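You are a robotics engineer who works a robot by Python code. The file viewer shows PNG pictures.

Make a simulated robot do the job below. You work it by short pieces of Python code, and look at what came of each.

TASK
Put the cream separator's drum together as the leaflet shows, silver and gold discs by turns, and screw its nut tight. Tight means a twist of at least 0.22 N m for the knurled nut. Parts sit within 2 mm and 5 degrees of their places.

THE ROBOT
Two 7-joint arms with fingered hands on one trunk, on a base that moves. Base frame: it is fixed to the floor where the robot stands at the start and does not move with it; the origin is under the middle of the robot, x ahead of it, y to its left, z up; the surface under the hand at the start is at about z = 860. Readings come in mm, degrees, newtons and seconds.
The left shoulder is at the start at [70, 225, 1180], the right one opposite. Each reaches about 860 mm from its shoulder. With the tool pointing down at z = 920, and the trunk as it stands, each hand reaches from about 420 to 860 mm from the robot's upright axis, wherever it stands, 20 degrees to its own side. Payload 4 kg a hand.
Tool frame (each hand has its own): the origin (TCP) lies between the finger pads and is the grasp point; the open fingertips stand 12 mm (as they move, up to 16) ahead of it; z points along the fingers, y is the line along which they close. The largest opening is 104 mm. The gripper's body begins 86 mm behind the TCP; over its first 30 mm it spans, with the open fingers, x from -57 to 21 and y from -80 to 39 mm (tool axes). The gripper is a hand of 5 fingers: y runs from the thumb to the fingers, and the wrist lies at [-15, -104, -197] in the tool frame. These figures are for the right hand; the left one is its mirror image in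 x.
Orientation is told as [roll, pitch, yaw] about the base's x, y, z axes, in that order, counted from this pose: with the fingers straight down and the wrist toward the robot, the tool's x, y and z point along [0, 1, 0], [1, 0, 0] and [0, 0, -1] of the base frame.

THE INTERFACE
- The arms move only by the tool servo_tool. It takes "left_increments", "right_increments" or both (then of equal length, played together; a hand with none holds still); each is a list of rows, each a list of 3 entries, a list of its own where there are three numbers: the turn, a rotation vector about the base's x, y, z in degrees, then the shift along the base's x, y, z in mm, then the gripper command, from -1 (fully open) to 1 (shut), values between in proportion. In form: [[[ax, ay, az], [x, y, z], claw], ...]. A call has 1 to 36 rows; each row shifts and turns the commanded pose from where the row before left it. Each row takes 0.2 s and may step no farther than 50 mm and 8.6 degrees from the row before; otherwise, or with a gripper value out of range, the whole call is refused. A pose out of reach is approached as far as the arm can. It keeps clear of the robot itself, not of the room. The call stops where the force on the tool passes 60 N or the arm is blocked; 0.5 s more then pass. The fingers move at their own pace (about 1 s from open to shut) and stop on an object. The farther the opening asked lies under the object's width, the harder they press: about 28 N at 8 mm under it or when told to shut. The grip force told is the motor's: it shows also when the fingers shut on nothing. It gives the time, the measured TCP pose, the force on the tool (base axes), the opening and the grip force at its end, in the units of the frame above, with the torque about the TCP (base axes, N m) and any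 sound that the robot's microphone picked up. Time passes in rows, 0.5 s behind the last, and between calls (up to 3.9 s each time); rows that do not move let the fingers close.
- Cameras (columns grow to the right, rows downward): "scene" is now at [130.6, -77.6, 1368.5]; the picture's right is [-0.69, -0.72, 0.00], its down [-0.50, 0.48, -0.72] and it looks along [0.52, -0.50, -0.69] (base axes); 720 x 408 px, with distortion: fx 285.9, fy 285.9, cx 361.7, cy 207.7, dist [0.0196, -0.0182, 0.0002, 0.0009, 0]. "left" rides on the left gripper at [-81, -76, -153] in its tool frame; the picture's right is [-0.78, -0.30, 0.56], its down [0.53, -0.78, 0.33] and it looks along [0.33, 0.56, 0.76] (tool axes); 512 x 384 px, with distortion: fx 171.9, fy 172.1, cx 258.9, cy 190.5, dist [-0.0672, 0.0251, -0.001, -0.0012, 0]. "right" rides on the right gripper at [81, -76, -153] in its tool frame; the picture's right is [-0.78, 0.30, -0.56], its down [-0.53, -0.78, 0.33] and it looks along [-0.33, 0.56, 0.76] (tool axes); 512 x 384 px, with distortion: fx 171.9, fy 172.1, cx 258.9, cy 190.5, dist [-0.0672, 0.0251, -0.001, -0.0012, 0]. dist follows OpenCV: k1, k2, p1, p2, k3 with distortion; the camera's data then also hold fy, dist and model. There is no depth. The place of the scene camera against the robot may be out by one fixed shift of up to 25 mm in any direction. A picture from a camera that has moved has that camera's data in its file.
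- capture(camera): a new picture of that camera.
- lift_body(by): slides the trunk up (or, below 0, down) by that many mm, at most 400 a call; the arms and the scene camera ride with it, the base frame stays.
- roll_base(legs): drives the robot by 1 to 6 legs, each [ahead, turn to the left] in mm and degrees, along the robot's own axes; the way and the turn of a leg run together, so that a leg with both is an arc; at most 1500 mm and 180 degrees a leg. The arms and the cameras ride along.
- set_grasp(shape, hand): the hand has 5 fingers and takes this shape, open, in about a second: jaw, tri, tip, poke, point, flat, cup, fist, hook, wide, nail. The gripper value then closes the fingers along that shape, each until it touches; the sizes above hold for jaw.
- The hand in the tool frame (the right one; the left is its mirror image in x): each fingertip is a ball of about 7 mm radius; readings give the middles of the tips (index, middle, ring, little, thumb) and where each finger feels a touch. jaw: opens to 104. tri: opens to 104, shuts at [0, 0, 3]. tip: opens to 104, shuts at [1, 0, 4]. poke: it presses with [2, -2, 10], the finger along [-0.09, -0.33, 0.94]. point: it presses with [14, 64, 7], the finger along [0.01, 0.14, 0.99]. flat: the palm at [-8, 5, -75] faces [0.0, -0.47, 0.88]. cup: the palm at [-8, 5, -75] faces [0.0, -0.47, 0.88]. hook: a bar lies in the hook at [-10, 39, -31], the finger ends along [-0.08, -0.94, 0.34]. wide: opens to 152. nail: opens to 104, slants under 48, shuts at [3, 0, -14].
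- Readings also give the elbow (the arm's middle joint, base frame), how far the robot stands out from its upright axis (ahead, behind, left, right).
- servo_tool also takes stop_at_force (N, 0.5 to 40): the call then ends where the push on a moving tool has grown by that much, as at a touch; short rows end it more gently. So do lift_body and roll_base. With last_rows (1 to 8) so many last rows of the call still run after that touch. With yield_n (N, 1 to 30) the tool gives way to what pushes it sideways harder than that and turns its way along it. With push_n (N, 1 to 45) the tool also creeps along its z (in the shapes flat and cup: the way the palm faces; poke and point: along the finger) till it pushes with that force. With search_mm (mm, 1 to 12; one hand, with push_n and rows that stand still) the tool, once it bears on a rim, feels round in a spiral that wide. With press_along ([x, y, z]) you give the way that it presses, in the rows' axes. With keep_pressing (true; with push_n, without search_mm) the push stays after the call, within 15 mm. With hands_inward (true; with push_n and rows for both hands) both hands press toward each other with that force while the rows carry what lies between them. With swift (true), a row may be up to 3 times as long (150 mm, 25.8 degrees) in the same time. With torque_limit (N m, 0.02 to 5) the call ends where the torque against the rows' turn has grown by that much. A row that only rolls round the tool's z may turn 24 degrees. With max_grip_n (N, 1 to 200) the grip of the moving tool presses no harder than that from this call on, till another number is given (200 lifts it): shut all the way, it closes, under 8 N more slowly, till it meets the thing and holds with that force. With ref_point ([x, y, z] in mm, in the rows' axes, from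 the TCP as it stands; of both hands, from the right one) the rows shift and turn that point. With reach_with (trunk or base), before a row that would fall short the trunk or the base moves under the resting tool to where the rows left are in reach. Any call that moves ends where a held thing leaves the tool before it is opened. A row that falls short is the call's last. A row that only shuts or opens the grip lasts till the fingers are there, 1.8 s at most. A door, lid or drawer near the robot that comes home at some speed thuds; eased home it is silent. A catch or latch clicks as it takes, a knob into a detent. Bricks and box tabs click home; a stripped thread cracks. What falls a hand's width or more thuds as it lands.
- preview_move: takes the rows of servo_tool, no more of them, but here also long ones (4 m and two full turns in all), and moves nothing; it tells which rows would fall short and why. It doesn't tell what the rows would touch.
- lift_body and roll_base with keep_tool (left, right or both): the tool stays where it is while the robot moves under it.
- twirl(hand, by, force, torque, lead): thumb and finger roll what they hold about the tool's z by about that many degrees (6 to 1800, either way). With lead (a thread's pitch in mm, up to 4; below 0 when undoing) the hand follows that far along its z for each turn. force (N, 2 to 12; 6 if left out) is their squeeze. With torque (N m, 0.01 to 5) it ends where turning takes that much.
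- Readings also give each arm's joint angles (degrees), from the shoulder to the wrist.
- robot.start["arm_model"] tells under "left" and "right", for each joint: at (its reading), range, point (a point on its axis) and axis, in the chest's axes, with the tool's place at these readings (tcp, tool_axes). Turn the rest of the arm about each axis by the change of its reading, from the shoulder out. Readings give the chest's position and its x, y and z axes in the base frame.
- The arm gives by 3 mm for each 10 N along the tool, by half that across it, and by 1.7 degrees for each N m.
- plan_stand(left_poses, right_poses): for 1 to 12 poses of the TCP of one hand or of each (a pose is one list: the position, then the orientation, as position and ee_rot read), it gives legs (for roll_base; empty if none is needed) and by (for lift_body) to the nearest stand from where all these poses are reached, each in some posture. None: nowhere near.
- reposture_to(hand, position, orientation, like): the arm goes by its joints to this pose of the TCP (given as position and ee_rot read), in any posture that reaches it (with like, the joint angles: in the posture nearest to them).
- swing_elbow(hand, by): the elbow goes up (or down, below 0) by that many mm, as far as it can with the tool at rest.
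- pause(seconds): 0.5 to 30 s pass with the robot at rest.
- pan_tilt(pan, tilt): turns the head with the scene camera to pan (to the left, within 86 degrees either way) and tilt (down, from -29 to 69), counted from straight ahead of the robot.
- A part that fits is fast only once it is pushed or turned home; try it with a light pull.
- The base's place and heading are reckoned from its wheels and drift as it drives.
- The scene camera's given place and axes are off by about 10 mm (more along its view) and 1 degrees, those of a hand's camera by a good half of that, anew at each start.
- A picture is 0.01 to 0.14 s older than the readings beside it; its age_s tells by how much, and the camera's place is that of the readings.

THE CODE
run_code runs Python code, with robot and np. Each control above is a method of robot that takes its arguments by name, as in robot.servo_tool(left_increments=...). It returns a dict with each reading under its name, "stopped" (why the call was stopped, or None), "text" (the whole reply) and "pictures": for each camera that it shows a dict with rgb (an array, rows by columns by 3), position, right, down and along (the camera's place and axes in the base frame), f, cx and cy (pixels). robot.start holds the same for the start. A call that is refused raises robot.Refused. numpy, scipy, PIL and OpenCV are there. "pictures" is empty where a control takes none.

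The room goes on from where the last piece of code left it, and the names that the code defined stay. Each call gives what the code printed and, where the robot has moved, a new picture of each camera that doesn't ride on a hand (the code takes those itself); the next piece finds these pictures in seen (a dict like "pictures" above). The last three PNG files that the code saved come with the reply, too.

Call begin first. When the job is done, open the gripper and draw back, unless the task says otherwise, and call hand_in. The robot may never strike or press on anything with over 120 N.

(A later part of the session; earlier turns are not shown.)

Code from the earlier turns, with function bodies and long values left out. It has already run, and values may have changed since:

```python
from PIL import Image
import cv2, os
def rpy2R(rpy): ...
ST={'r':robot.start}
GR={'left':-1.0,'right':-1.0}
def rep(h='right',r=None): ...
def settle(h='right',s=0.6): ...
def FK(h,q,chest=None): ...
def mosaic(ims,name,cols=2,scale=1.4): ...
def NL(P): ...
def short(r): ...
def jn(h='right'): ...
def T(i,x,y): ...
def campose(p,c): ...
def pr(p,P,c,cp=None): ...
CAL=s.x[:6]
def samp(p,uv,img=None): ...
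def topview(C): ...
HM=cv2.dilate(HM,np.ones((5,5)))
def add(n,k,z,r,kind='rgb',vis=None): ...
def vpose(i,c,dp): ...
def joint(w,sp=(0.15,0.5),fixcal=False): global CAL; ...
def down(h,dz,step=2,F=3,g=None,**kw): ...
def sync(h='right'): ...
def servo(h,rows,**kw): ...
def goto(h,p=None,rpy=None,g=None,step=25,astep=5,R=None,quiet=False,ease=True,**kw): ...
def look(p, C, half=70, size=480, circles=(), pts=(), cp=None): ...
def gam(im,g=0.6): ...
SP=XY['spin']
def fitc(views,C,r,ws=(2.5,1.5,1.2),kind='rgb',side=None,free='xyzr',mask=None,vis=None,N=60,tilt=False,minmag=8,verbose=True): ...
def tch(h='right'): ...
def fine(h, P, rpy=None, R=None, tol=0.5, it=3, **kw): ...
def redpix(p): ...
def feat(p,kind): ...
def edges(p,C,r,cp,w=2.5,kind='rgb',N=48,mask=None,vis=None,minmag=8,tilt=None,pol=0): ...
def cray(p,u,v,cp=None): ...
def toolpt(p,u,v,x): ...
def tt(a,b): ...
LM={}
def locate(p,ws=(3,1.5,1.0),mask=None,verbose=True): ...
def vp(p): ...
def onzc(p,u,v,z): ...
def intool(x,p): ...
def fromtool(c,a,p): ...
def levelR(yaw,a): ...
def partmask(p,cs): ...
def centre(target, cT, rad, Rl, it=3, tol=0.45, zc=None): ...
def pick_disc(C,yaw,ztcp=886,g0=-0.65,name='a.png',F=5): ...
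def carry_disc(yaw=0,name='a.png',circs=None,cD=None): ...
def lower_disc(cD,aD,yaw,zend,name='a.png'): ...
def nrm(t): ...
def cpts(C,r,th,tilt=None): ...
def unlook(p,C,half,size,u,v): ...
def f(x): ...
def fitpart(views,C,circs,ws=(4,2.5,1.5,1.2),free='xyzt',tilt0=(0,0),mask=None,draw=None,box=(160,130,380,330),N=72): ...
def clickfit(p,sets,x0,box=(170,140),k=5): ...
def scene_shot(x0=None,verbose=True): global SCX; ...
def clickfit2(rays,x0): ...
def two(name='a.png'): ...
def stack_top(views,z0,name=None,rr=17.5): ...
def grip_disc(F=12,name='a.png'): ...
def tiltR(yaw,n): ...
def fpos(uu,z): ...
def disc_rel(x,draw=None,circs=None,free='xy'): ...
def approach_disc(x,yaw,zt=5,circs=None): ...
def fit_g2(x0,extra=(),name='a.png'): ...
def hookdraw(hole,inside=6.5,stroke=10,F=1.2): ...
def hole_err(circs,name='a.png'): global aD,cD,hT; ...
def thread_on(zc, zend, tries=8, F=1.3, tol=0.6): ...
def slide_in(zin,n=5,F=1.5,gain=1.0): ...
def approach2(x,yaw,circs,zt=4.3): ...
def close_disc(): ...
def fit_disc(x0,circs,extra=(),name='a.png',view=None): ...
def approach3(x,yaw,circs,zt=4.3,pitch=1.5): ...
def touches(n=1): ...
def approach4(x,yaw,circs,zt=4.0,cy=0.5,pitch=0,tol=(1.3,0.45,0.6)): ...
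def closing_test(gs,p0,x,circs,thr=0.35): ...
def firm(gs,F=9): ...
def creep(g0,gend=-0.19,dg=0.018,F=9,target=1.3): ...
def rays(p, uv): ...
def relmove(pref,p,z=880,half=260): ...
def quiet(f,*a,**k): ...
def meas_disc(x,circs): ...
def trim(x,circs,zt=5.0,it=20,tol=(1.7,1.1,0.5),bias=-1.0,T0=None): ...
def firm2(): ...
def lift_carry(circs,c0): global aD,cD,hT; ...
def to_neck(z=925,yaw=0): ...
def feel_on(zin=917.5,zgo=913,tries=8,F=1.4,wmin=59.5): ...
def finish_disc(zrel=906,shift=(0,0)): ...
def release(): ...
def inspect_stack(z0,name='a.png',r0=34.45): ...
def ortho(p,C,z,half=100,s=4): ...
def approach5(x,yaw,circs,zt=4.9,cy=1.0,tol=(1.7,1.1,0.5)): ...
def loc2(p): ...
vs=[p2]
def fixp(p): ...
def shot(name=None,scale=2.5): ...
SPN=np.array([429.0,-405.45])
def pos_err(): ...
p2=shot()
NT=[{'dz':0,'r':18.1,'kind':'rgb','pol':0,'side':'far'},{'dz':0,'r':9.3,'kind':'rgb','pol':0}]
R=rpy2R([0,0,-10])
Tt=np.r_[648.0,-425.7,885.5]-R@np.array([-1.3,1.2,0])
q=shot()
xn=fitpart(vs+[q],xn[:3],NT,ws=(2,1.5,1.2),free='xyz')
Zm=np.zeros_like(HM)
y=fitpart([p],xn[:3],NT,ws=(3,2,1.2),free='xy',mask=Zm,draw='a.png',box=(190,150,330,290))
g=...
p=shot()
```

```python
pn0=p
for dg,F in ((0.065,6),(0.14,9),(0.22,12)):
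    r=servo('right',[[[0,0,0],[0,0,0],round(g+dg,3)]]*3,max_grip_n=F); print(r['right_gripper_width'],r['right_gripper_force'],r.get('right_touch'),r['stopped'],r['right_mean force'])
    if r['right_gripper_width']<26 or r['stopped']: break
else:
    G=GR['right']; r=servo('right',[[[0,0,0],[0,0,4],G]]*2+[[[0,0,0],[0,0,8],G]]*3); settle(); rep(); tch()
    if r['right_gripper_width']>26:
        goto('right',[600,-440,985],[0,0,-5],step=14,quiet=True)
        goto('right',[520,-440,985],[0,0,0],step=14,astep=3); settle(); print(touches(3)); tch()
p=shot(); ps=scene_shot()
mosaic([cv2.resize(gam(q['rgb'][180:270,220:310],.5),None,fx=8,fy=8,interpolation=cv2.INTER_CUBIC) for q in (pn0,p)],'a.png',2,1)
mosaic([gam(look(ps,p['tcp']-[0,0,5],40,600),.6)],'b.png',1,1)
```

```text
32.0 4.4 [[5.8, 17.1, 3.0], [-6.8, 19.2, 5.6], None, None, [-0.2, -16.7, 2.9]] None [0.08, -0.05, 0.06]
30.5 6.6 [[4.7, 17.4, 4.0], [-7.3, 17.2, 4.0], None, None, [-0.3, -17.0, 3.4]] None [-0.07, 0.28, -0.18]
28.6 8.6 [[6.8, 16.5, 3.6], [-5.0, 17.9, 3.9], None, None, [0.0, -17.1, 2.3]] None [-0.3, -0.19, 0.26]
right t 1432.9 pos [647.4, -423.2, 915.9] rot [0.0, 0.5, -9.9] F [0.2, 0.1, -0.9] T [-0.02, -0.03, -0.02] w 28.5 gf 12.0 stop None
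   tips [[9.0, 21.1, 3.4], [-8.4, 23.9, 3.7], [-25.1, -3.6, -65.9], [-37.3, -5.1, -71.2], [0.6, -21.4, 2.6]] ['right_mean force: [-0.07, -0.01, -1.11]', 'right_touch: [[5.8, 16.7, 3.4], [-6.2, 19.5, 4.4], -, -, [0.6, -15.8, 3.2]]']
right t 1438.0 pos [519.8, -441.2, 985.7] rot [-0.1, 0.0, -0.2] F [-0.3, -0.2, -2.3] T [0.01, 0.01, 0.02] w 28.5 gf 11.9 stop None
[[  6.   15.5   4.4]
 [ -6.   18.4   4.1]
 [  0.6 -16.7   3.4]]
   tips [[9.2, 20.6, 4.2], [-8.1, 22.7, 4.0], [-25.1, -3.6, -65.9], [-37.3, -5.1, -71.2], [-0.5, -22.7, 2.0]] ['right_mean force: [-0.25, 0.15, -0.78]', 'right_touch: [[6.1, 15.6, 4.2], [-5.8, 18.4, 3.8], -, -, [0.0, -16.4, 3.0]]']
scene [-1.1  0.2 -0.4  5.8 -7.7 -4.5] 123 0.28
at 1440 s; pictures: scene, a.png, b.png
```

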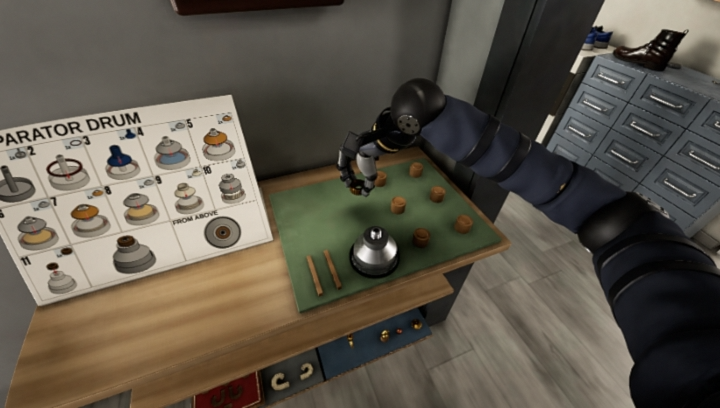

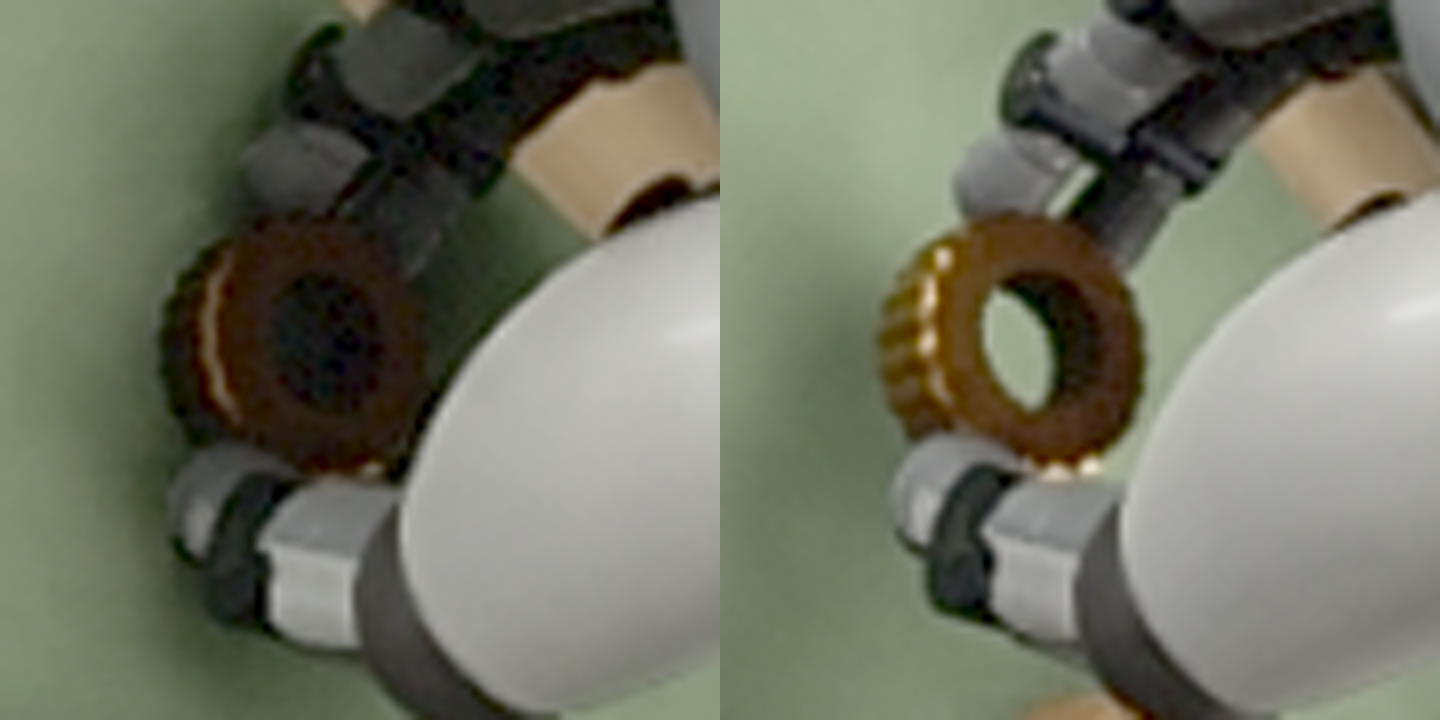

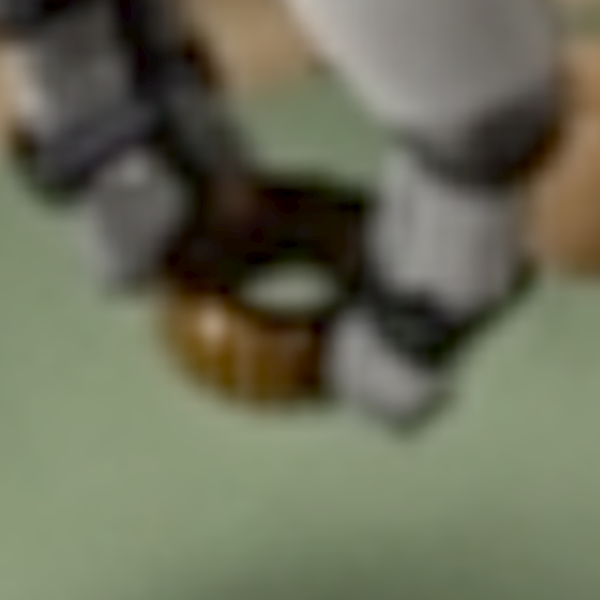

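```python
MK=[([-3,0,14],24),([0,0,-5],30)]
locate(p,mask=partmask(p,MK))
NM=partmask(p,[([0,24,3],12)])*0
def tipmask(p):
    m=HM.copy()*0; cp=campose(p,CAL)
    for t in np.array(ST['r']['right_fingertips'])[[0,1,4]]:
        u,v=pr(p,p['tcp']+p['Rt']@(t+[-1.5,1.3,0]),None,cp).ravel(); cv2.circle(m,(int(u),int(v)),9,1,-1)
    return m
NT2=[{'dz':-0.5,'r':18.1,'kind':'grn','pol':1,'side':'far'},{'dz':0,'r':9.5,'kind':'rgb','pol':0,'side':'near'},{'dz':-12,'r':9.5,'kind':'grn','pol':-1,'side':'far'},{'dz':-11.5,'r':18.1,'kind':'grn','pol':1,'side':'near'}]
for zc in (0,):
    y=fitpart([p],p['tcp_true']+p['Rt_true']@np.array([-3,1,zc]),NT2,ws=(3,2,1.2),free='xy',mask=tipmask(p),draw='a.png',box=(215,175,315,275)); cN,aN=intool(y,p); print(cN.round(2))
y2_=fitpart([p],y[:3],NT2,ws=(1.5,1.2),free='xyt',mask=tipmask(p)); print(intool(y2_,p))
im=Image.open('a.png'); im.resize((1000,1000),Image.LANCZOS).save('a.png')
```

```text
locate [-0.01 -0.01 -0.14  0.46 -0.92 -1.05] n 66 med 0.17
part [ 523.5 -443.8  983.3] rel axis [ 94.3 -38.3] tilt [0. 0.] n 61 med 0.21
[-2.35  2.89 -0.  ]
part [ 523.6 -444.1  983.3] rel axis [ 94.4 -38.6] tilt [ 2.2 -4.4] n 82 med 0.16
(array([-2.65539333,  2.9702883 , -0.00360561]), array([ 0.07443333, -0.04000451, -0.99642326]))
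at 1440 s; pictures: a.png
```

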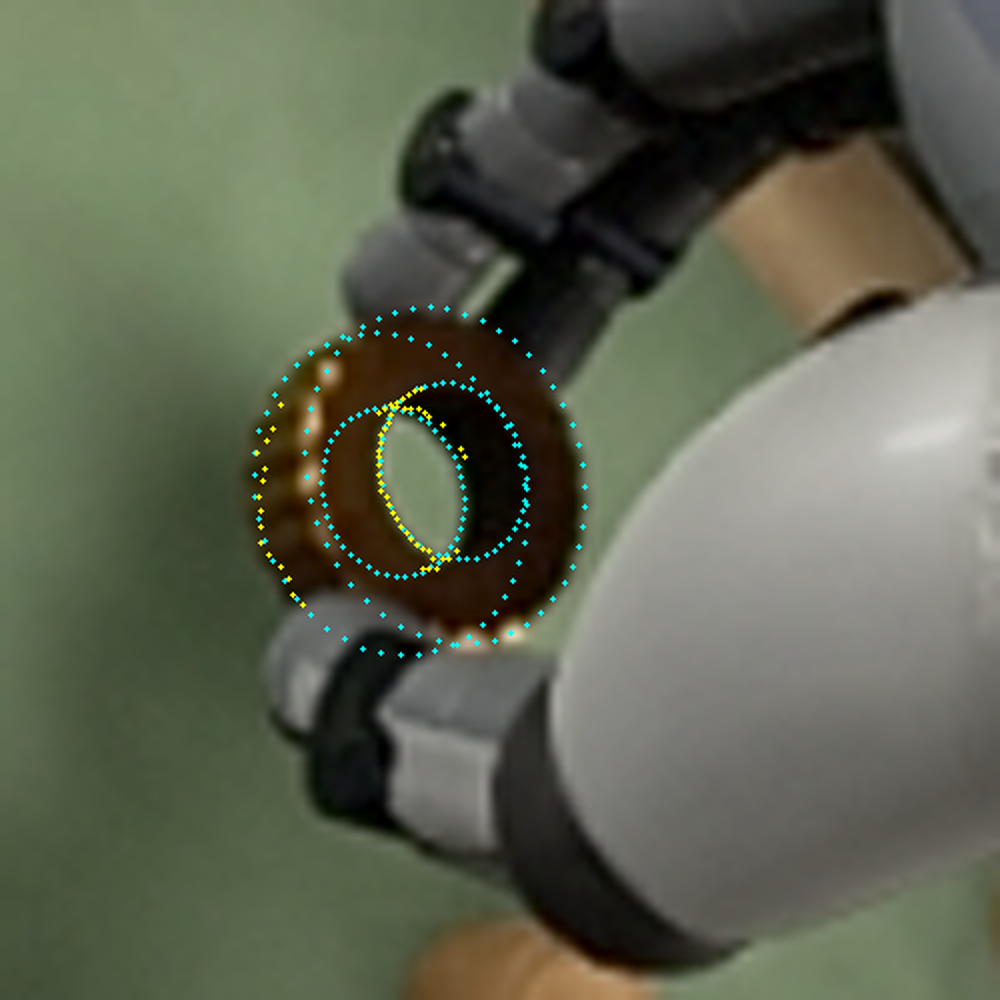

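```python
hT=np.array([-2.25,2.75,12.0]); Tt=np.r_[SPN,0]-np.r_[(rpy2R([0,0,0])@hT)[:2],0]
goto('right',Tt+[0,0,985],[0,0,0],step=14,quiet=True); e,p=pos_err(); print(e,p['dp'].round(1))
r=goto('right',Tt+[0,0,973],step=2,ease=False,stop_at_force=2); e,p=pos_err(); print(e,p['dp'].round(1))
for k in range(3):
    G=GR['right']; d=e*0.6
    servo('right',[[[0,0,0],[d[0]/2,d[1]/2,0],G]]*2)
    r=servo('right',[[[0,0,0],[0,0,-0.5],G]]*24,stop_at_force=2); rep()
    e,p=pos_err(); print(e.round(1),p['tcp_true'].round(1),'nut bottom',(p['tcp_true'][2]-12).round(1)); tch()
    if ST['r']['right_mean force'][2]>-0.2 or not r['stopped']: break
Image.fromarray(cv2.resize(gam(p['rgb'][165:295,205:335],.6),None,fx=7,fy=7,interpolation=cv2.INTER_CUBIC)).save('a.png')
ps=scene_shot(); mosaic([gam(look(ps,[*SP,945],50,700),.7)],'b.png',1,1)
```

```text
[-0.10156785  0.42955782] [ 0.   0.  -0.  -0.5  0.1 -0.3]
right t 1445.1 pos [426.9, -404.3, 972.8] rot [-0.1, 0.0, -0.1] F [0.0, -1.3, -0.5] T [0.0, 0.01, 0.02] w 29.9 gf 12.2 stop None
[0.29016803 0.1189921 ] [-0.   0.  -0.  -1.1  0.2  0.3]
right t 1449.9 pos [428.1, -404.6, 965.9] rot [0.0, 0.0, -0.1] F [0.3, 1.1, 0.6] T [0.04, -0.02, 0.02] w 29.8 gf 12.0 stop stopped in row 16 (right hand): the force on the tool changed by as much as was asked; the commanded pose now lies on the row's line, as far along as the tool got
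[ 0.3 -0.2] [ 425.9 -403.   965.5] nut bottom 953.5
   tips [[8.8, 20.6, 4.4], [-8.7, 21.6, 3.1], [-25.1, -3.6, -65.9], [-37.3, -5.1, -71.2], [-1.4, -21.9, 2.7]] ['right_mean force: [0.94, 0.88, 0.06]', 'right_touch: [[6.2, 15.4, 4.2], [-6.5, 18.2, 3.1], -, -, [0.3, -16.3, 3.6]]']
scene [-1.4 -0.1 -0.1  1.  -6.5 -6.8] 101 0.28
at 1450 s; pictures: scene, a.png, b.png
```

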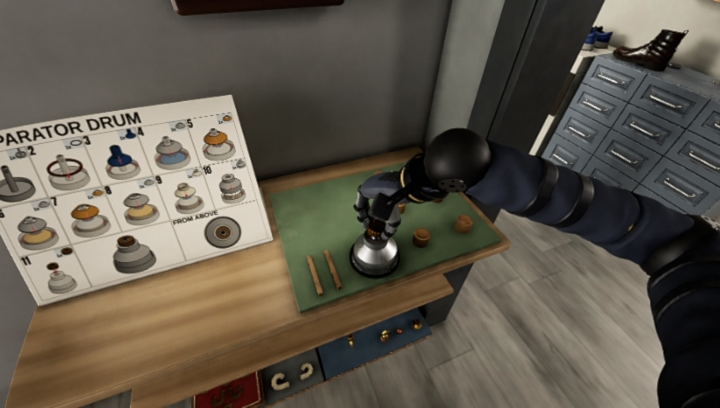

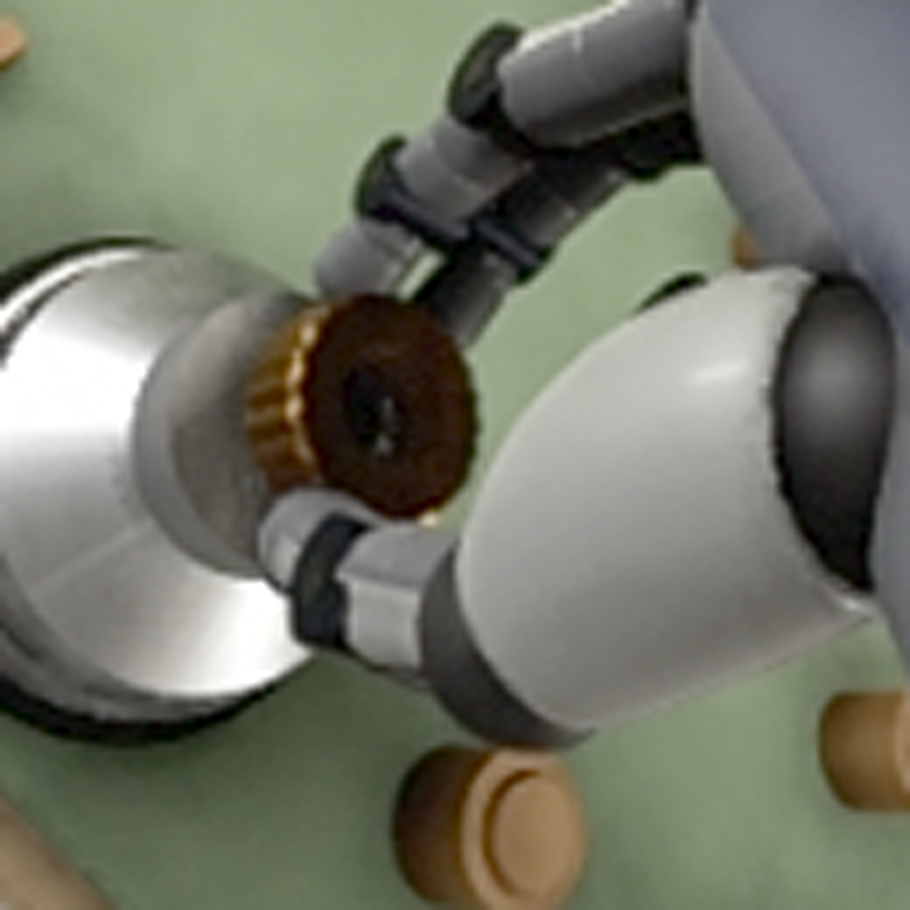

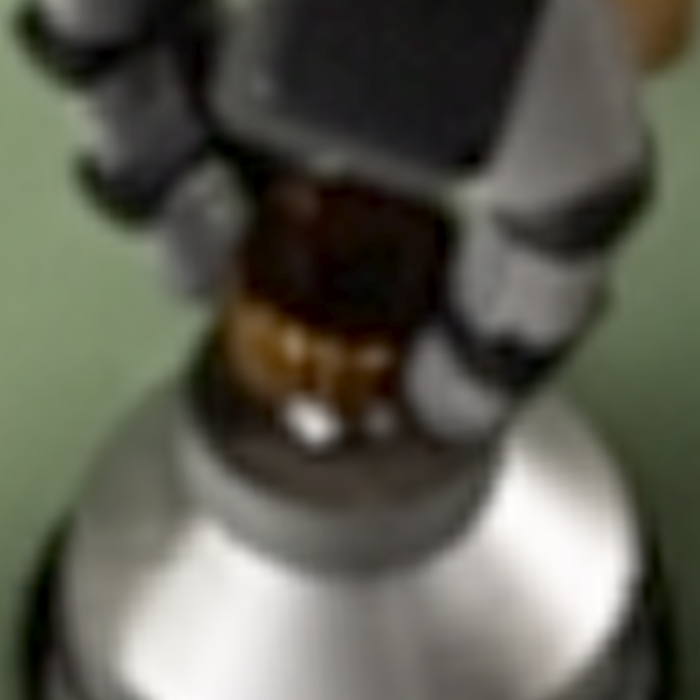

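```python
def sounds(r): 
    s=[l for l in r['text'].split('\n') if 'sound' in l.lower() or 'heard' in l.lower() or 'click' in l.lower()]
    if s: print('SOUND',s)
for k in range(3):
    F=np.array(ST['r']['right_mean force']); s=np.clip(F[:2]*0.5,-0.7,0.7)
    r=servo('right',[[[0,0,0],[s[0]/3,s[1]/3,0],G]]*3+[[[0,0,0],[0,0,0],G]]*5,push_n=2.5); rep(); sounds(r)
    e,p=pos_err(); print(e.round(1),p['tcp_true'].round(1),'nut bottom',(p['tcp_true'][2]-12).round(1)); tch()
Image.fromarray(cv2.resize(gam(p['rgb'][165:295,205:335],.6),None,fx=7,fy=7,interpolation=cv2.INTER_CUBIC)).save('a.png')
print([l for l in ST['r']['text'].split('\n') if 'allow' in l]); jn()
```

```text
right t 1452.2 pos [426.7, -404.7, 965.4] rot [0.0, 0.0, -0.1] F [-0.9, 1.4, 1.7] T [-0.02, 0.0, 0.03] w 29.9 gf 12.1 stop None
[-0.6  0.5] [ 426.8 -403.7  964.8] nut bottom 952.8
   tips [[8.8, 20.6, 4.4], [-8.2, 21.7, 3.1], [-25.1, -3.6, -65.9], [-37.3, -5.1, -71.2], [-1.4, -21.9, 2.7]] ['right_mean force: [-0.35, 1.01, 1.51]', 'right_touch: [[6.2, 16.0, 3.1], [-5.1, 18.3, 3.6], -, -, [0.3, -16.5, 2.7]]']
right t 1455.0 pos [426.5, -403.8, 960.5] rot [-0.1, 0.0, -0.1] F [0.6, 2.3, -2.7] T [0.01, -0.01, 0.01] w 29.1 gf 12.7 stop None
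[-0.7 -0. ] [ 426.9 -403.2  960.2] nut bottom 948.2
   tips [[8.8, 20.6, 4.4], [-9.5, 21.4, 4.0], [-25.1, -3.6, -65.9], [-37.3, -5.1, -71.2], [-0.5, -21.9, 3.5]] ['right_mean force: [0.58, 2.2, -2.1]', 'right_touch: [[6.0, 15.7, 4.1], [-7.2, 18.3, 3.9], -, -, [0.0, -16.2, 3.4]]']
right t 1457.4 pos [426.4, -403.5, 960.0] rot [-0.1, 0.0, -0.2] F [0.6, 1.5, 1.0] T [-0.01, -0.03, -0.03] w 28.9 gf 12.0 stop None
[-0.3 -0.2] [ 426.6 -403.   960.3] nut bottom 948.3
   tips [[9.1, 20.2, 2.9], [-7.8, 22.4, 4.3], [-25.1, -3.6, -65.9], [-37.3, -5.1, -71.2], [-1.6, -21.9, 3.1]] ['right_mean force: [0.99, 1.73, 0.82]', 'right_touch: [[7.0, 15.7, 3.1], [-6.1, 18.0, 4.0], -, -, [-1.0, -16.5, 2.3]]']
[]
   q [52.5, 58.8, -49.9, 128.2, 55.8, -77.7, 39.1] elbow [79.6, -592.3, 1073.6] chest [54.1, -47.2, 1174.7]
at 1458 s; pictures: scene, a.png
```

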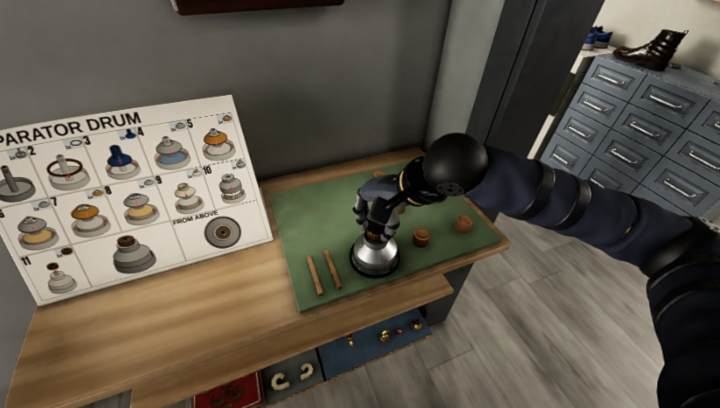

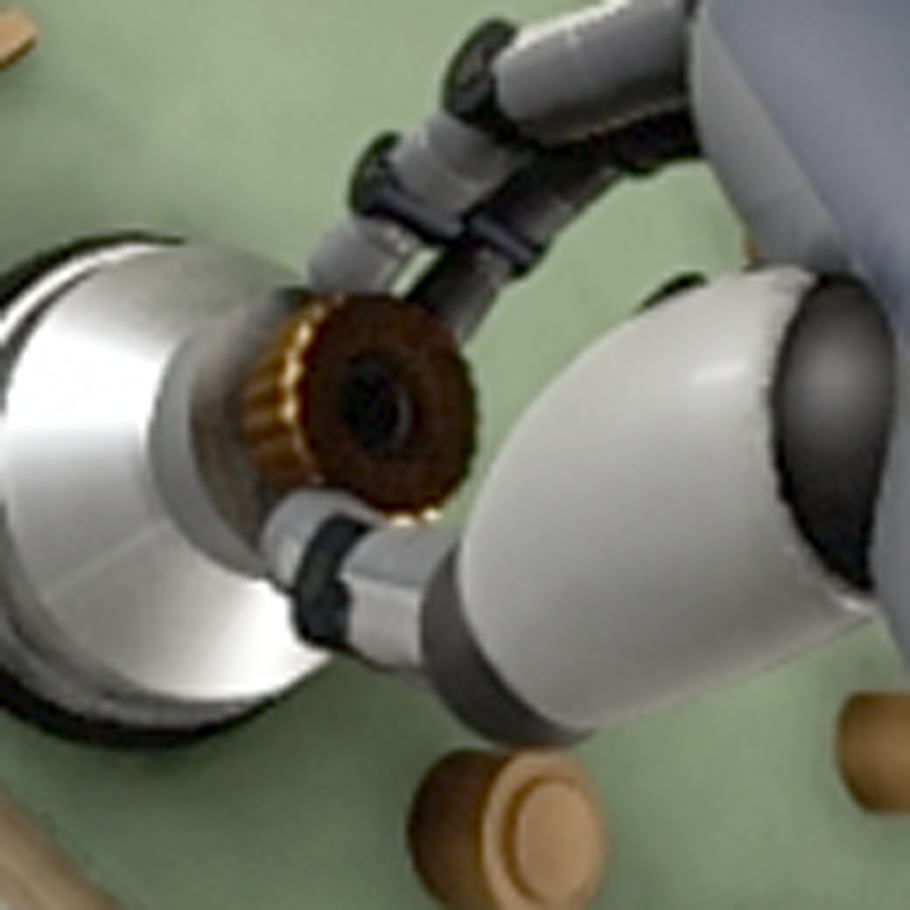

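```python
for a in (-50,-80,45,70):
    n=int(abs(a)/5); t=robot.preview_move(right_increments=[[[0,0,a/n],[0,0,0],G]]*n)['text']; print(a,t[:400])
servo('right',[[[0,0,0],[0.15,0.35,0],G]]*2); settle(); tch()
def turn(a,step=5,push=2.5,tq=0.12,ref=(0,0,0),lead=0):
    n=int(np.ceil(abs(a)/step)); kw={}
    if push: kw['push_n']=push
    if tq: kw['torque_limit']=tq
    r=servo('right',[[[0,0,a/n],[0,0,lead*a/n/360],GR['right']]]*n+[[[0,0,0],[0,0,0],GR['right']]]*2,ref_point=list(map(float,ref)),**kw); rep(); sounds(r); return r
r=turn(-45,ref=(1.0,-1.2,0)); tch(); jn()
e,p=pos_err(); print(e.round(1),p['tcp_true'].round(1),'nut bottom',(p['tcp_true'][2]-12).round(1)); tch()
Image.fromarray(cv2.resize(gam(p['rgb'][165:295,205:335],.6),None,fx=7,fy=7,interpolation=cv2.INTER_CUBIC)).save('a.png')
```

```text
-50 every row is in reach
right fingertips at the last pose, as now bent (base frame): [[447.0, -413.0, 955.0], [435.0, -425.0, 954.0], [405.0, -416.0, 1024.0], [396.0, -423.0, 1029.0], [412.0, -387.0, 955.0]]
-80 every row is in reach
right fingertips at the last pose, as now bent (base frame): [[439.0, -422.0, 955.0], [423.0, -427.0, 954.0], [402.0, -404.0, 1024.0], [390.0, -405.0, 1029.0], [422.0, -382.0, 955.0]]
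45 every row is in reach
right fingertips at the last pose, as now bent (base frame): [[435.0, -383.0, 955.0], [448.0, -394.0, 954.0], [442.0, -424.0, 1024.0], [450.0, -433.0, 1029.0], [412.0, -420.0, 955.0]]
70 every row is in reach
right fingertips at the last pose, as now bent (base frame): [[425.0, -382.0, 955.0], [442.0, -386.0, 954.0], [449.0, -416.0, 1024.0], [460.0, -421.0, 1029.0], [420.0, -424.0, 955.0]]
   tips [[9.1, 20.2, 2.9], [-7.6, 21.5, 2.7], [-25.1, -3.6, -65.9], [-37.3, -5.1, -71.2], [-1.6, -21.9, 3.1]] ['right_mean force: [0.52, 0.1, 0.75]', 'right_touch: [[6.7, 15.7, 2.9], [-5.8, 17.6, 3.0], -, -, [-0.3, -16.8, 2.9]]']
right t 1461.6 pos [427.3, -403.7, 958.6] rot [0.0, 0.0, -45.2] F [-0.2, -3.0, 2.6] T [0.03, 0.0, 0.05] w 31.2 gf 11.7 stop None
   tips [[8.4, 20.5, 2.7], [-7.3, 23.1, 3.5], [-25.1, -3.6, -65.9], [-37.3, -5.1, -71.2], [0.2, -20.7, 2.9]] ['right_mean force: [1.23, -2.73, 1.98]', 'right_touch: [[5.6, 16.6, 2.6], [-5.6, 19.6, 4.0], -, -, [-0.1, -15.0, 3.0]]']
   q [54.9, 43.1, -53.9, 129.0, 35.5, -113.4, 82.3] elbow [158.0, -560.4, 1041.0] chest [54.0, -47.9, 1174.7]
[0.9 0.3] [ 427.8 -402.2  959.9] nut bottom 947.9
   tips [[8.4, 20.5, 2.7], [-7.3, 23.1, 3.5], [-25.1, -3.6, -65.9], [-37.3, -5.1, -71.2], [0.2, -20.7, 2.9]] ['right_mean force: [0.89, -3.07, 1.29]', 'right_touch: [[5.3, 16.7, 2.7], [-5.7, 19.7, 3.4], -, -, [-0.3, -15.8, 1.9]]']
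at 1462 s; pictures: scene, a.png
```

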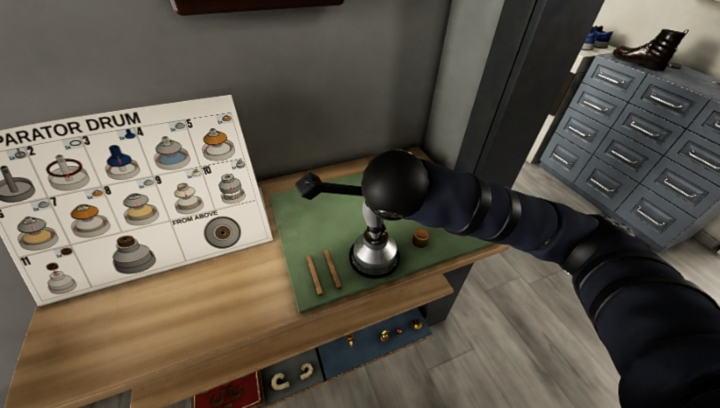

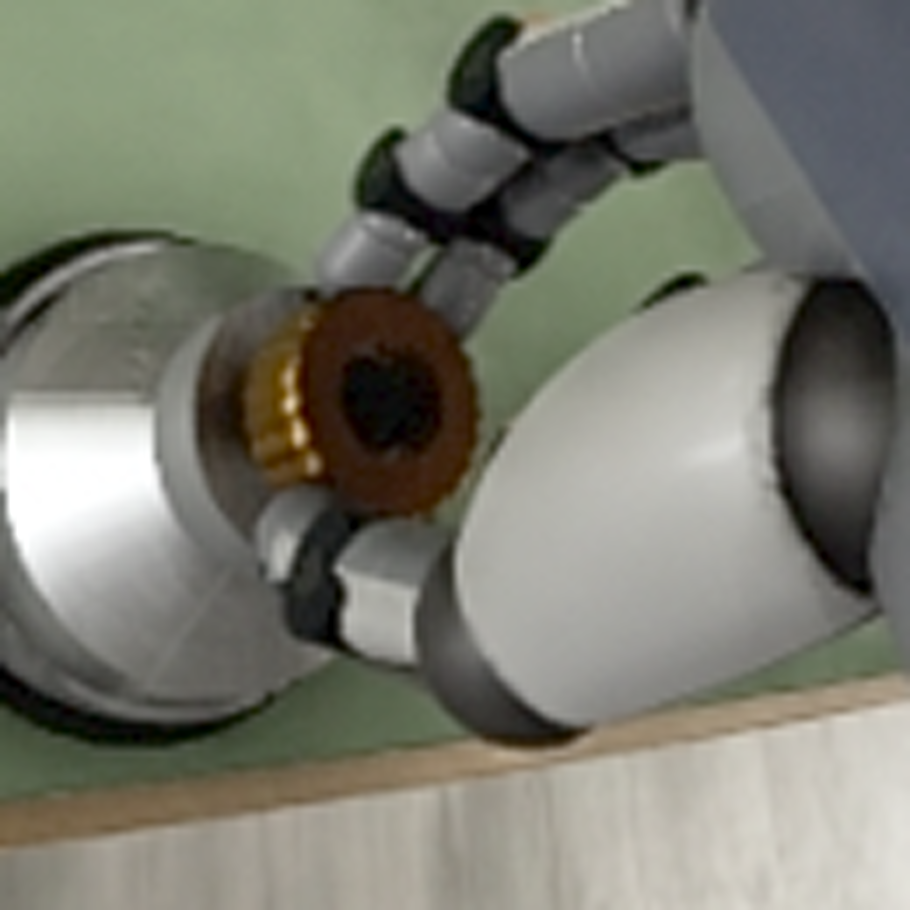

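```python
AX=np.array([427.8,-404.3]); TURN=[45]; LOG=[]
def nut_z(z0,name=None):
    settle(); p=shot(); locate(p,mask=partmask(p,[([0,0,0],20),([0,0,-5],30)]),verbose=False)
    y=quiet(fitpart,[p],[*SPN,z0],[NT2[0],NT2[3]],ws=(3,2,1.2),free='z',mask=tipmask(p))
    if name:
        mosaic([gam(look(p,[*SPN,950],38,700,circles=[(y[:3],18.1),(y[:3]-[0,0,12],18.1),([*SPN,940.2],23.57)]),.6)],name,1,1)
    return y[2],p
def stroke(ztop,y0=45,a=-90,F=12,tq=0.12,push=2.0,step=6,name=None,measure=True):
    global AX
    servo('right',[[[0,0,0],[0,0,0],g] for g in (0.3,0.12,0.12)])
    zc=ztop-1.0
    goto('right',[*AX,zc],[0,0,0],step=5,astep=8,quiet=True,stop_at_force=None) if False else goto('right',[*AX,zc],[0,0,0],step=5,astep=8,quiet=True)
    if measure:
        zm,p=nut_z(ztop,name); print('nut top',round(zm,1),'after',sum(TURN),'deg; dp',p['dp'][3:].round(1)); LOG.append((sum(TURN),zm))
    goto('right',[*AX,zc],[0,0,y0],step=5,astep=8,quiet=True)
    r=servo('right',[[[0,0,0],[0,0,0],g] for g in (0.2,0.28,0.35,0.42,0.5,0.6,0.7,0.7,0.7)],max_grip_n=F)
    Fm=np.array(r['right_mean force']); print('  grip w',r['right_gripper_width'],'gf',r['right_gripper_force'],'F',Fm,'touch',r.get('right_touch'),'pos',r['right_position'])
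    if r['right_gripper_width']<26 or r['right_gripper_force']<4: return None
    AX=AX+np.clip(Fm[:2]*0.08,-0.3,0.3)
    ya=r['right_ee_rot'][2]; r=turn(a,step=step,push=push,tq=tq); TURN.append(ya-r['right_ee_rot'][2]); print('  mean F',r.get('right_mean force'),'q',r['right_joint angles'])
    return r
r=stroke(960,name='a.png')
if r and not r['stopped']: r=stroke(959.5,name='b.png')
print(TURN,LOG,AX)
```

```text
nut top 957.0 after 45 deg; dp [-0.2  1.6 -0.3]
  grip w 29.5 gf 12.3 F [-2.1  -2.27  0.02] touch [[5.2, 15.5, 3.8], [-5.9, 16.1, 2.2], None, None, [1.0, -18.0, 3.1]] pos [428.5, -404.2, 959.1]
right t 1474.5 pos [429.0, -403.9, 958.1] rot [-0.1, -0.1, -44.7] F [-3.0, -2.1, 2.8] T [0.0, -0.01, 0.05] w 30.6 gf 12.2 stop None
  mean F [-2.63, -2.3, 2.22] q [55.4, 43.8, -54.5, 129.0, 36.1, -112.5, 82.2]
nut top 956.2 after 134.9 deg; dp [-0.2 -0.1  0.7]
  grip w 29.3 gf 11.8 F [-1.13 -1.47  0.35] touch [[5.6, 16.3, 3.5], [-6.3, 17.5, 2.5], None, None, [0.9, -17.5, 3.6]] pos [427.7, -404.3, 957.3]
right t 1486.2 pos [426.7, -405.1, 956.1] rot [-0.2, 0.0, -45.1] F [-2.6, 0.7, 3.5] T [-0.02, 0.02, 0.0] w 29.3 gf 11.7 stop None
  mean F [-1.51, -0.39, 1.68] q [54.4, 43.3, -53.8, 128.9, 35.3, -113.2, 81.9]
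[45, 89.9, 89.9] [(45, np.float64(956.9862373640482)), (134.9, np.float64(956.1941465304711))] [ 427.5416 -404.5992]
at 1486 s; pictures: scene, a.png, b.png
```

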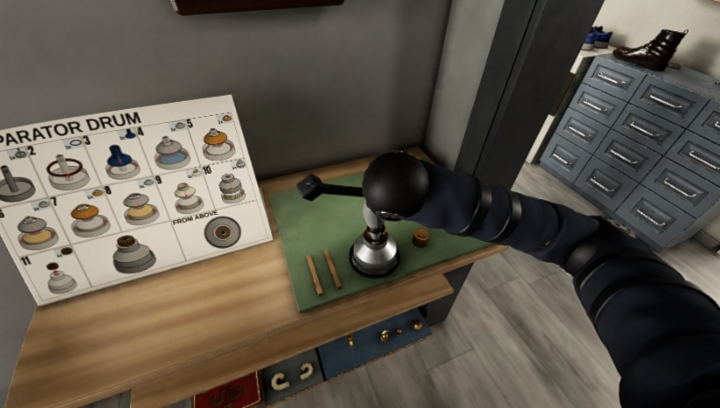

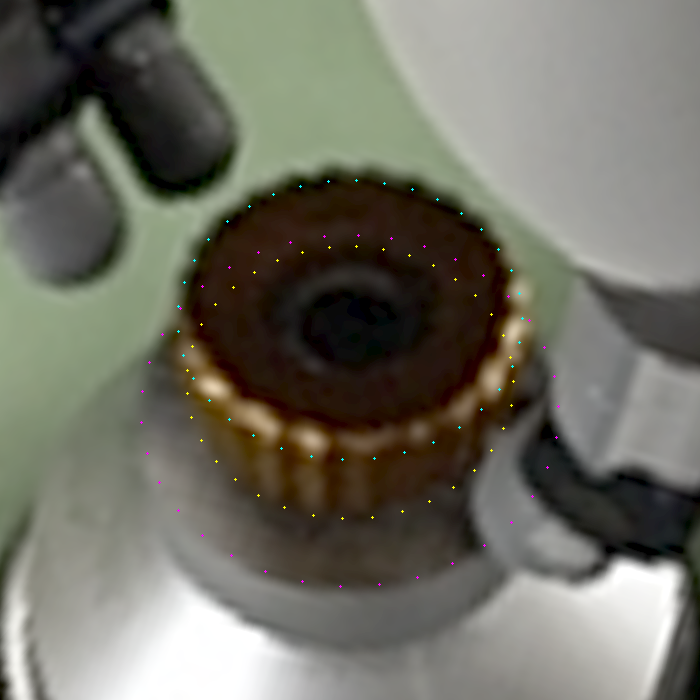

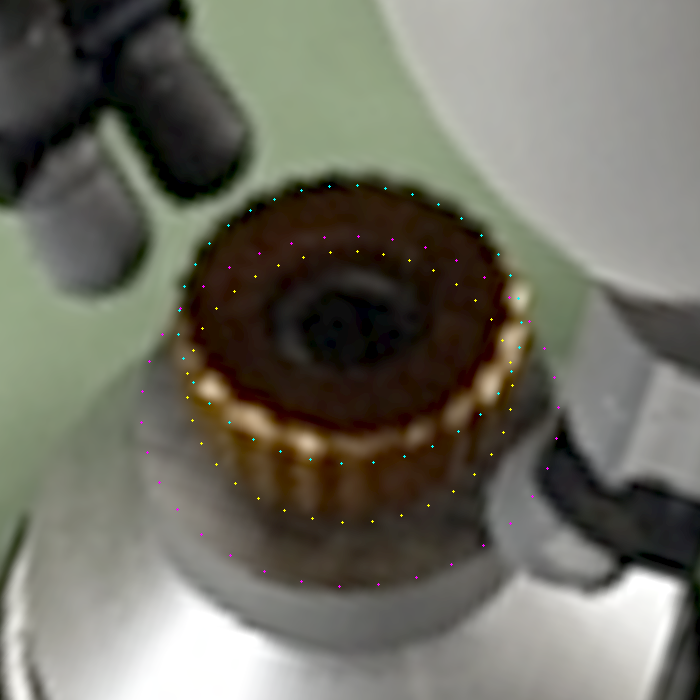

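```python
for k in range(4):
    zt=LOG[-1][1]+1.6-0.75*(sum(TURN)-LOG[-1][0])/90
    r=stroke(zt,name='a.png')
    if r is None or r['stopped']: break
print(np.round(TURN),np.round(LOG,1).tolist(),AX)
```

```text
nut top 956.2 after 224.8 deg; dp [-0.1  0.3  0.5]
  grip w 31.3 gf 11.9 F [-2.15 -2.01 -0.21] touch [[5.9, 16.9, 2.9], [-5.4, 17.0, 3.6], None, None, [0.8, -17.2, 2.9]] pos [428.1, -405.2, 955.2]
right t 1498.3 pos [429.6, -404.4, 954.1] rot [0.4, 0.1, -44.9] F [-1.3, -2.6, 1.8] T [-0.04, -0.03, 0.04] w 32.0 gf 12.2 stop None
  mean F [-1.73, -1.86, 1.8] q [54.2, 43.8, -54.1, 128.9, 35.2, -111.9, 82.2]
nut top 955.3 after 314.4 deg; dp [-0.6  1.3  0.5]
  grip w 31.0 gf 12.3 F [-0.81 -0.73 -0.02] touch [[6.2, 16.6, 4.5], [-7.3, 19.0, 3.1], None, None, [0.1, -16.1, 2.2]] pos [425.5, -405.8, 956.0]
right t 1510.4 pos [427.4, -403.8, 953.3] rot [0.2, -0.3, -45.2] F [4.6, 2.5, 0.8] T [0.03, -0.04, 0.05] w 30.6 gf 12.3 stop None
  mean F [4.0, 2.68, 1.98] q [53.4, 43.5, -53.5, 129.3, 34.3, -112.6, 82.0]
nut top 957.5 after 404.20000000000005 deg; dp [-0.2  0.7  0.6]
  grip w 29.3 gf 8.6 F [ 0.18 -0.14  0.57] touch [[7.2, 17.9, 5.1], [-7.3, 19.5, 4.3], None, None, [0.3, -15.5, 2.7]] pos [425.8, -406.2, 953.8]
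right t 1523.6 pos [426.0, -404.9, 953.8] rot [-0.2, 0.0, -45.1] F [5.1, 2.4, 3.0] T [-0.04, -0.06, 0.05] w 30.1 gf 12.0 stop None
  mean F [4.58, 1.96, 1.99] q [53.0, 43.3, -52.9, 129.1, 34.3, -113.0, 81.3]
nut top 957.3 after 494.20000000000005 deg; dp [0.7 1.  0.4]
  grip w 31.5 gf 12.1 F [-0.99 -0.82 -0.12] touch [[6.2, 16.6, 2.5], [-6.4, 18.2, 2.9], None, None, [0.1, -15.6, 2.6]] pos [425.8, -407.3, 957.2]
right t 1536.0 pos [427.2, -404.2, 956.8] rot [-0.3, 0.1, -44.9] F [3.1, 2.3, 1.6] T [0.04, 0.0, 0.04] w 30.7 gf 12.1 stop None
  mean F [1.76, 2.05, 1.28] q [54.5, 43.8, -54.2, 128.9, 35.5, -112.5, 82.0]
[45. 90. 90. 90. 90. 90. 90.] [[45.0, 957.0], [134.9, 956.2], [224.8, 956.2], [314.4, 955.3], [404.2, 957.5], [494.2, 957.3]] [ 427.24   -404.8952]
at 1536 s; pictures: scene, a.png
```

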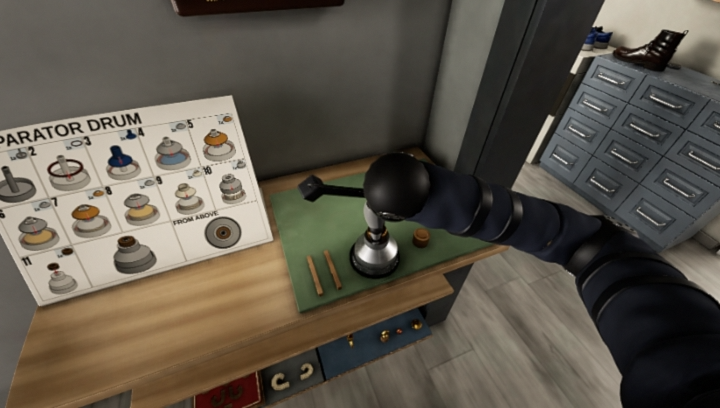

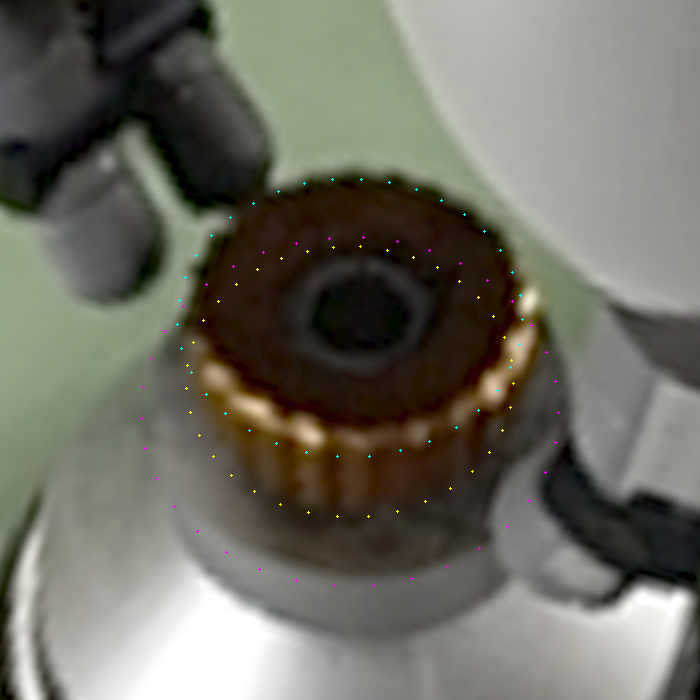

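```python
def gap_shot(name=None):
    settle(); p=shot(); locate(p,mask=partmask(p,[([0,0,0],20),([0,0,-5],30)]),verbose=False); m=tipmask(p)
    HC=[{'dz':0,'r':23.57,'kind':'rgb','pol':0,'side':'near','mm':5},{'dz':-35.5,'r':41.3,'kind':'rgb','pol':0,'vis':48}]
    yh=quiet(fitpart,[p],[*SPN,940.2],HC,ws=(3,2,1.2),free='xy',mask=m|HM)
    y=quiet(fitpart,[p],[*yh[:2],ztop_now()],[NT2[0]],ws=(3,2,1.2),free='z',mask=m)
    print('hood xy',(yh[:2]-SPN).round(1),'nut top',y[2].round(1),'predicted',round(ztop_now(),1),'turn',round(sum(TURN)))
    im=gam(look(p,[*yh[:2],950],38,700,circles=[(y[:3],18.1),(yh[:3],23.57)]),.6)
    if name: mosaic([im],name,1,1)
    return y[2],im
PITCH=1.5
def ztop_now(): return 960.0-PITCH*sum(TURN)/360
def stroke(y0=45,a=-90,F=12,tq=0.12,push=2.0,step=6,name=None,measure=False,dz=-0.7):
    global AX
    servo('right',[[[0,0,0],[0,0,0],g] for g in (0.3,0.12,0.12)])
    zc=max(ztop_now(),952.0)+dz
    if measure:
        goto('right',[*AX,zc],[0,0,0],step=5,astep=8,quiet=True); z,im=gap_shot(name); LOG.append((sum(TURN),z))
    goto('right',[*AX,zc],[0,0,y0],step=5,astep=8,quiet=True)
    r=servo('right',[[[0,0,0],[0,0,0],g] for g in (0.2,0.28,0.35,0.42,0.5,0.6,0.7,0.7,0.7)],max_grip_n=F)
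    Fm=np.array(r['right_mean force']); print('  grip w',r['right_gripper_width'],'gf',r['right_gripper_force'],'F',Fm,'touch z',[t and t[2] for t in r.get('right_touch',[])],'z',r['right_position'][2])
    if r['right_gripper_width']<26 or r['right_gripper_force']<4: return None
    ya=r['right_ee_rot'][2]; r=turn(a,step=step,push=push,tq=tq); TURN.append(ya-r['right_ee_rot'][2])
    F2=np.array(r.get('right_mean force',r['right_wrist_force'])); AX=AX+np.clip((Fm[:2]+F2[:2])*0.04,-0.3,0.3)
    return r
LOG=[]
for k in range(6):
    r=stroke(measure=k in (0,5),name='a.png' if k==0 else 'b.png')
    if r is None or r['stopped']: break
print(sum(TURN),np.round(LOG,1).tolist(),AX)
```

```text
hood xy [-0.6 -1.3] nut top 955.1 predicted 957.6 turn 584
  grip w 30.2 gf 12.8 F [-0.51 -0.58  0.24] touch z [4.2, 4.5, None, None, 2.7] z 956.4
right t 1547.4 pos [427.9, -404.8, 955.4] rot [-0.1, 0.0, -44.8] F [2.7, 2.2, 1.3] T [0.03, -0.03, 0.05] w 30.0 gf 12.2 stop None
  grip w 30.5 gf 12.0 F [-0.43 -0.1   0.14] touch z [3.1, 3.8, None, None, 3.5] z 954.7
right t 1558.1 pos [427.0, -405.2, 956.2] rot [0.4, 0.0, -45.6] F [4.9, 2.4, 1.0] T [0.01, -0.04, 0.07] w 31.0 gf 12.3 stop None
  grip w 29.0 gf 11.9 F [ 0.04 -0.01  0.42] touch z [3.8, 5.5, None, None, 2.5] z 954.1
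right t 1568.9 pos [426.9, -404.7, 954.7] rot [0.2, 0.2, -44.9] F [6.5, 2.2, 2.3] T [-0.02, -0.02, 0.01] w 29.2 gf 12.4 stop None
  grip w 30.2 gf 11.9 F [-0.43 -0.85  0.25] touch z [3.5, 3.9, None, None, 3.0] z 954.5
right t 1580.4 pos [427.5, -404.7, 953.6] rot [-0.5, -0.2, -45.1] F [3.7, 1.2, 2.0] T [-0.03, -0.05, 0.0] w 30.0 gf 12.0 stop None
  grip w 30.2 gf 11.8 F [-0.56 -0.61 -0.04] touch z [4.4, 3.4, None, None, 3.1] z 954.8
right t 1591.9 pos [428.1, -405.3, 955.1] rot [0.2, 0.1, -44.8] F [4.7, 2.0, 0.7] T [-0.02, -0.05, 0.0] w 29.9 gf 11.9 stop None
hood xy [ 0.4 -1. ] nut top 953.3 predicted 955.7 turn 1035
  grip w 31.3 gf 12.4 F [-0.71 -0.71 -0.05] touch z [2.6, 4.3, None, None, 1.6] z 953.3
right t 1605.4 pos [427.3, -403.4, 953.1] rot [-0.2, -0.2, -44.9] F [4.1, 0.5, 2.3] T [-0.05, -0.04, 0.04] w 31.2 gf 12.0 stop None
1125.1 [[584.3, 955.1], [1035.2, 953.3]] [ 428.1676 -404.6336]
at 1605 s; pictures: scene, a.png, b.png
```

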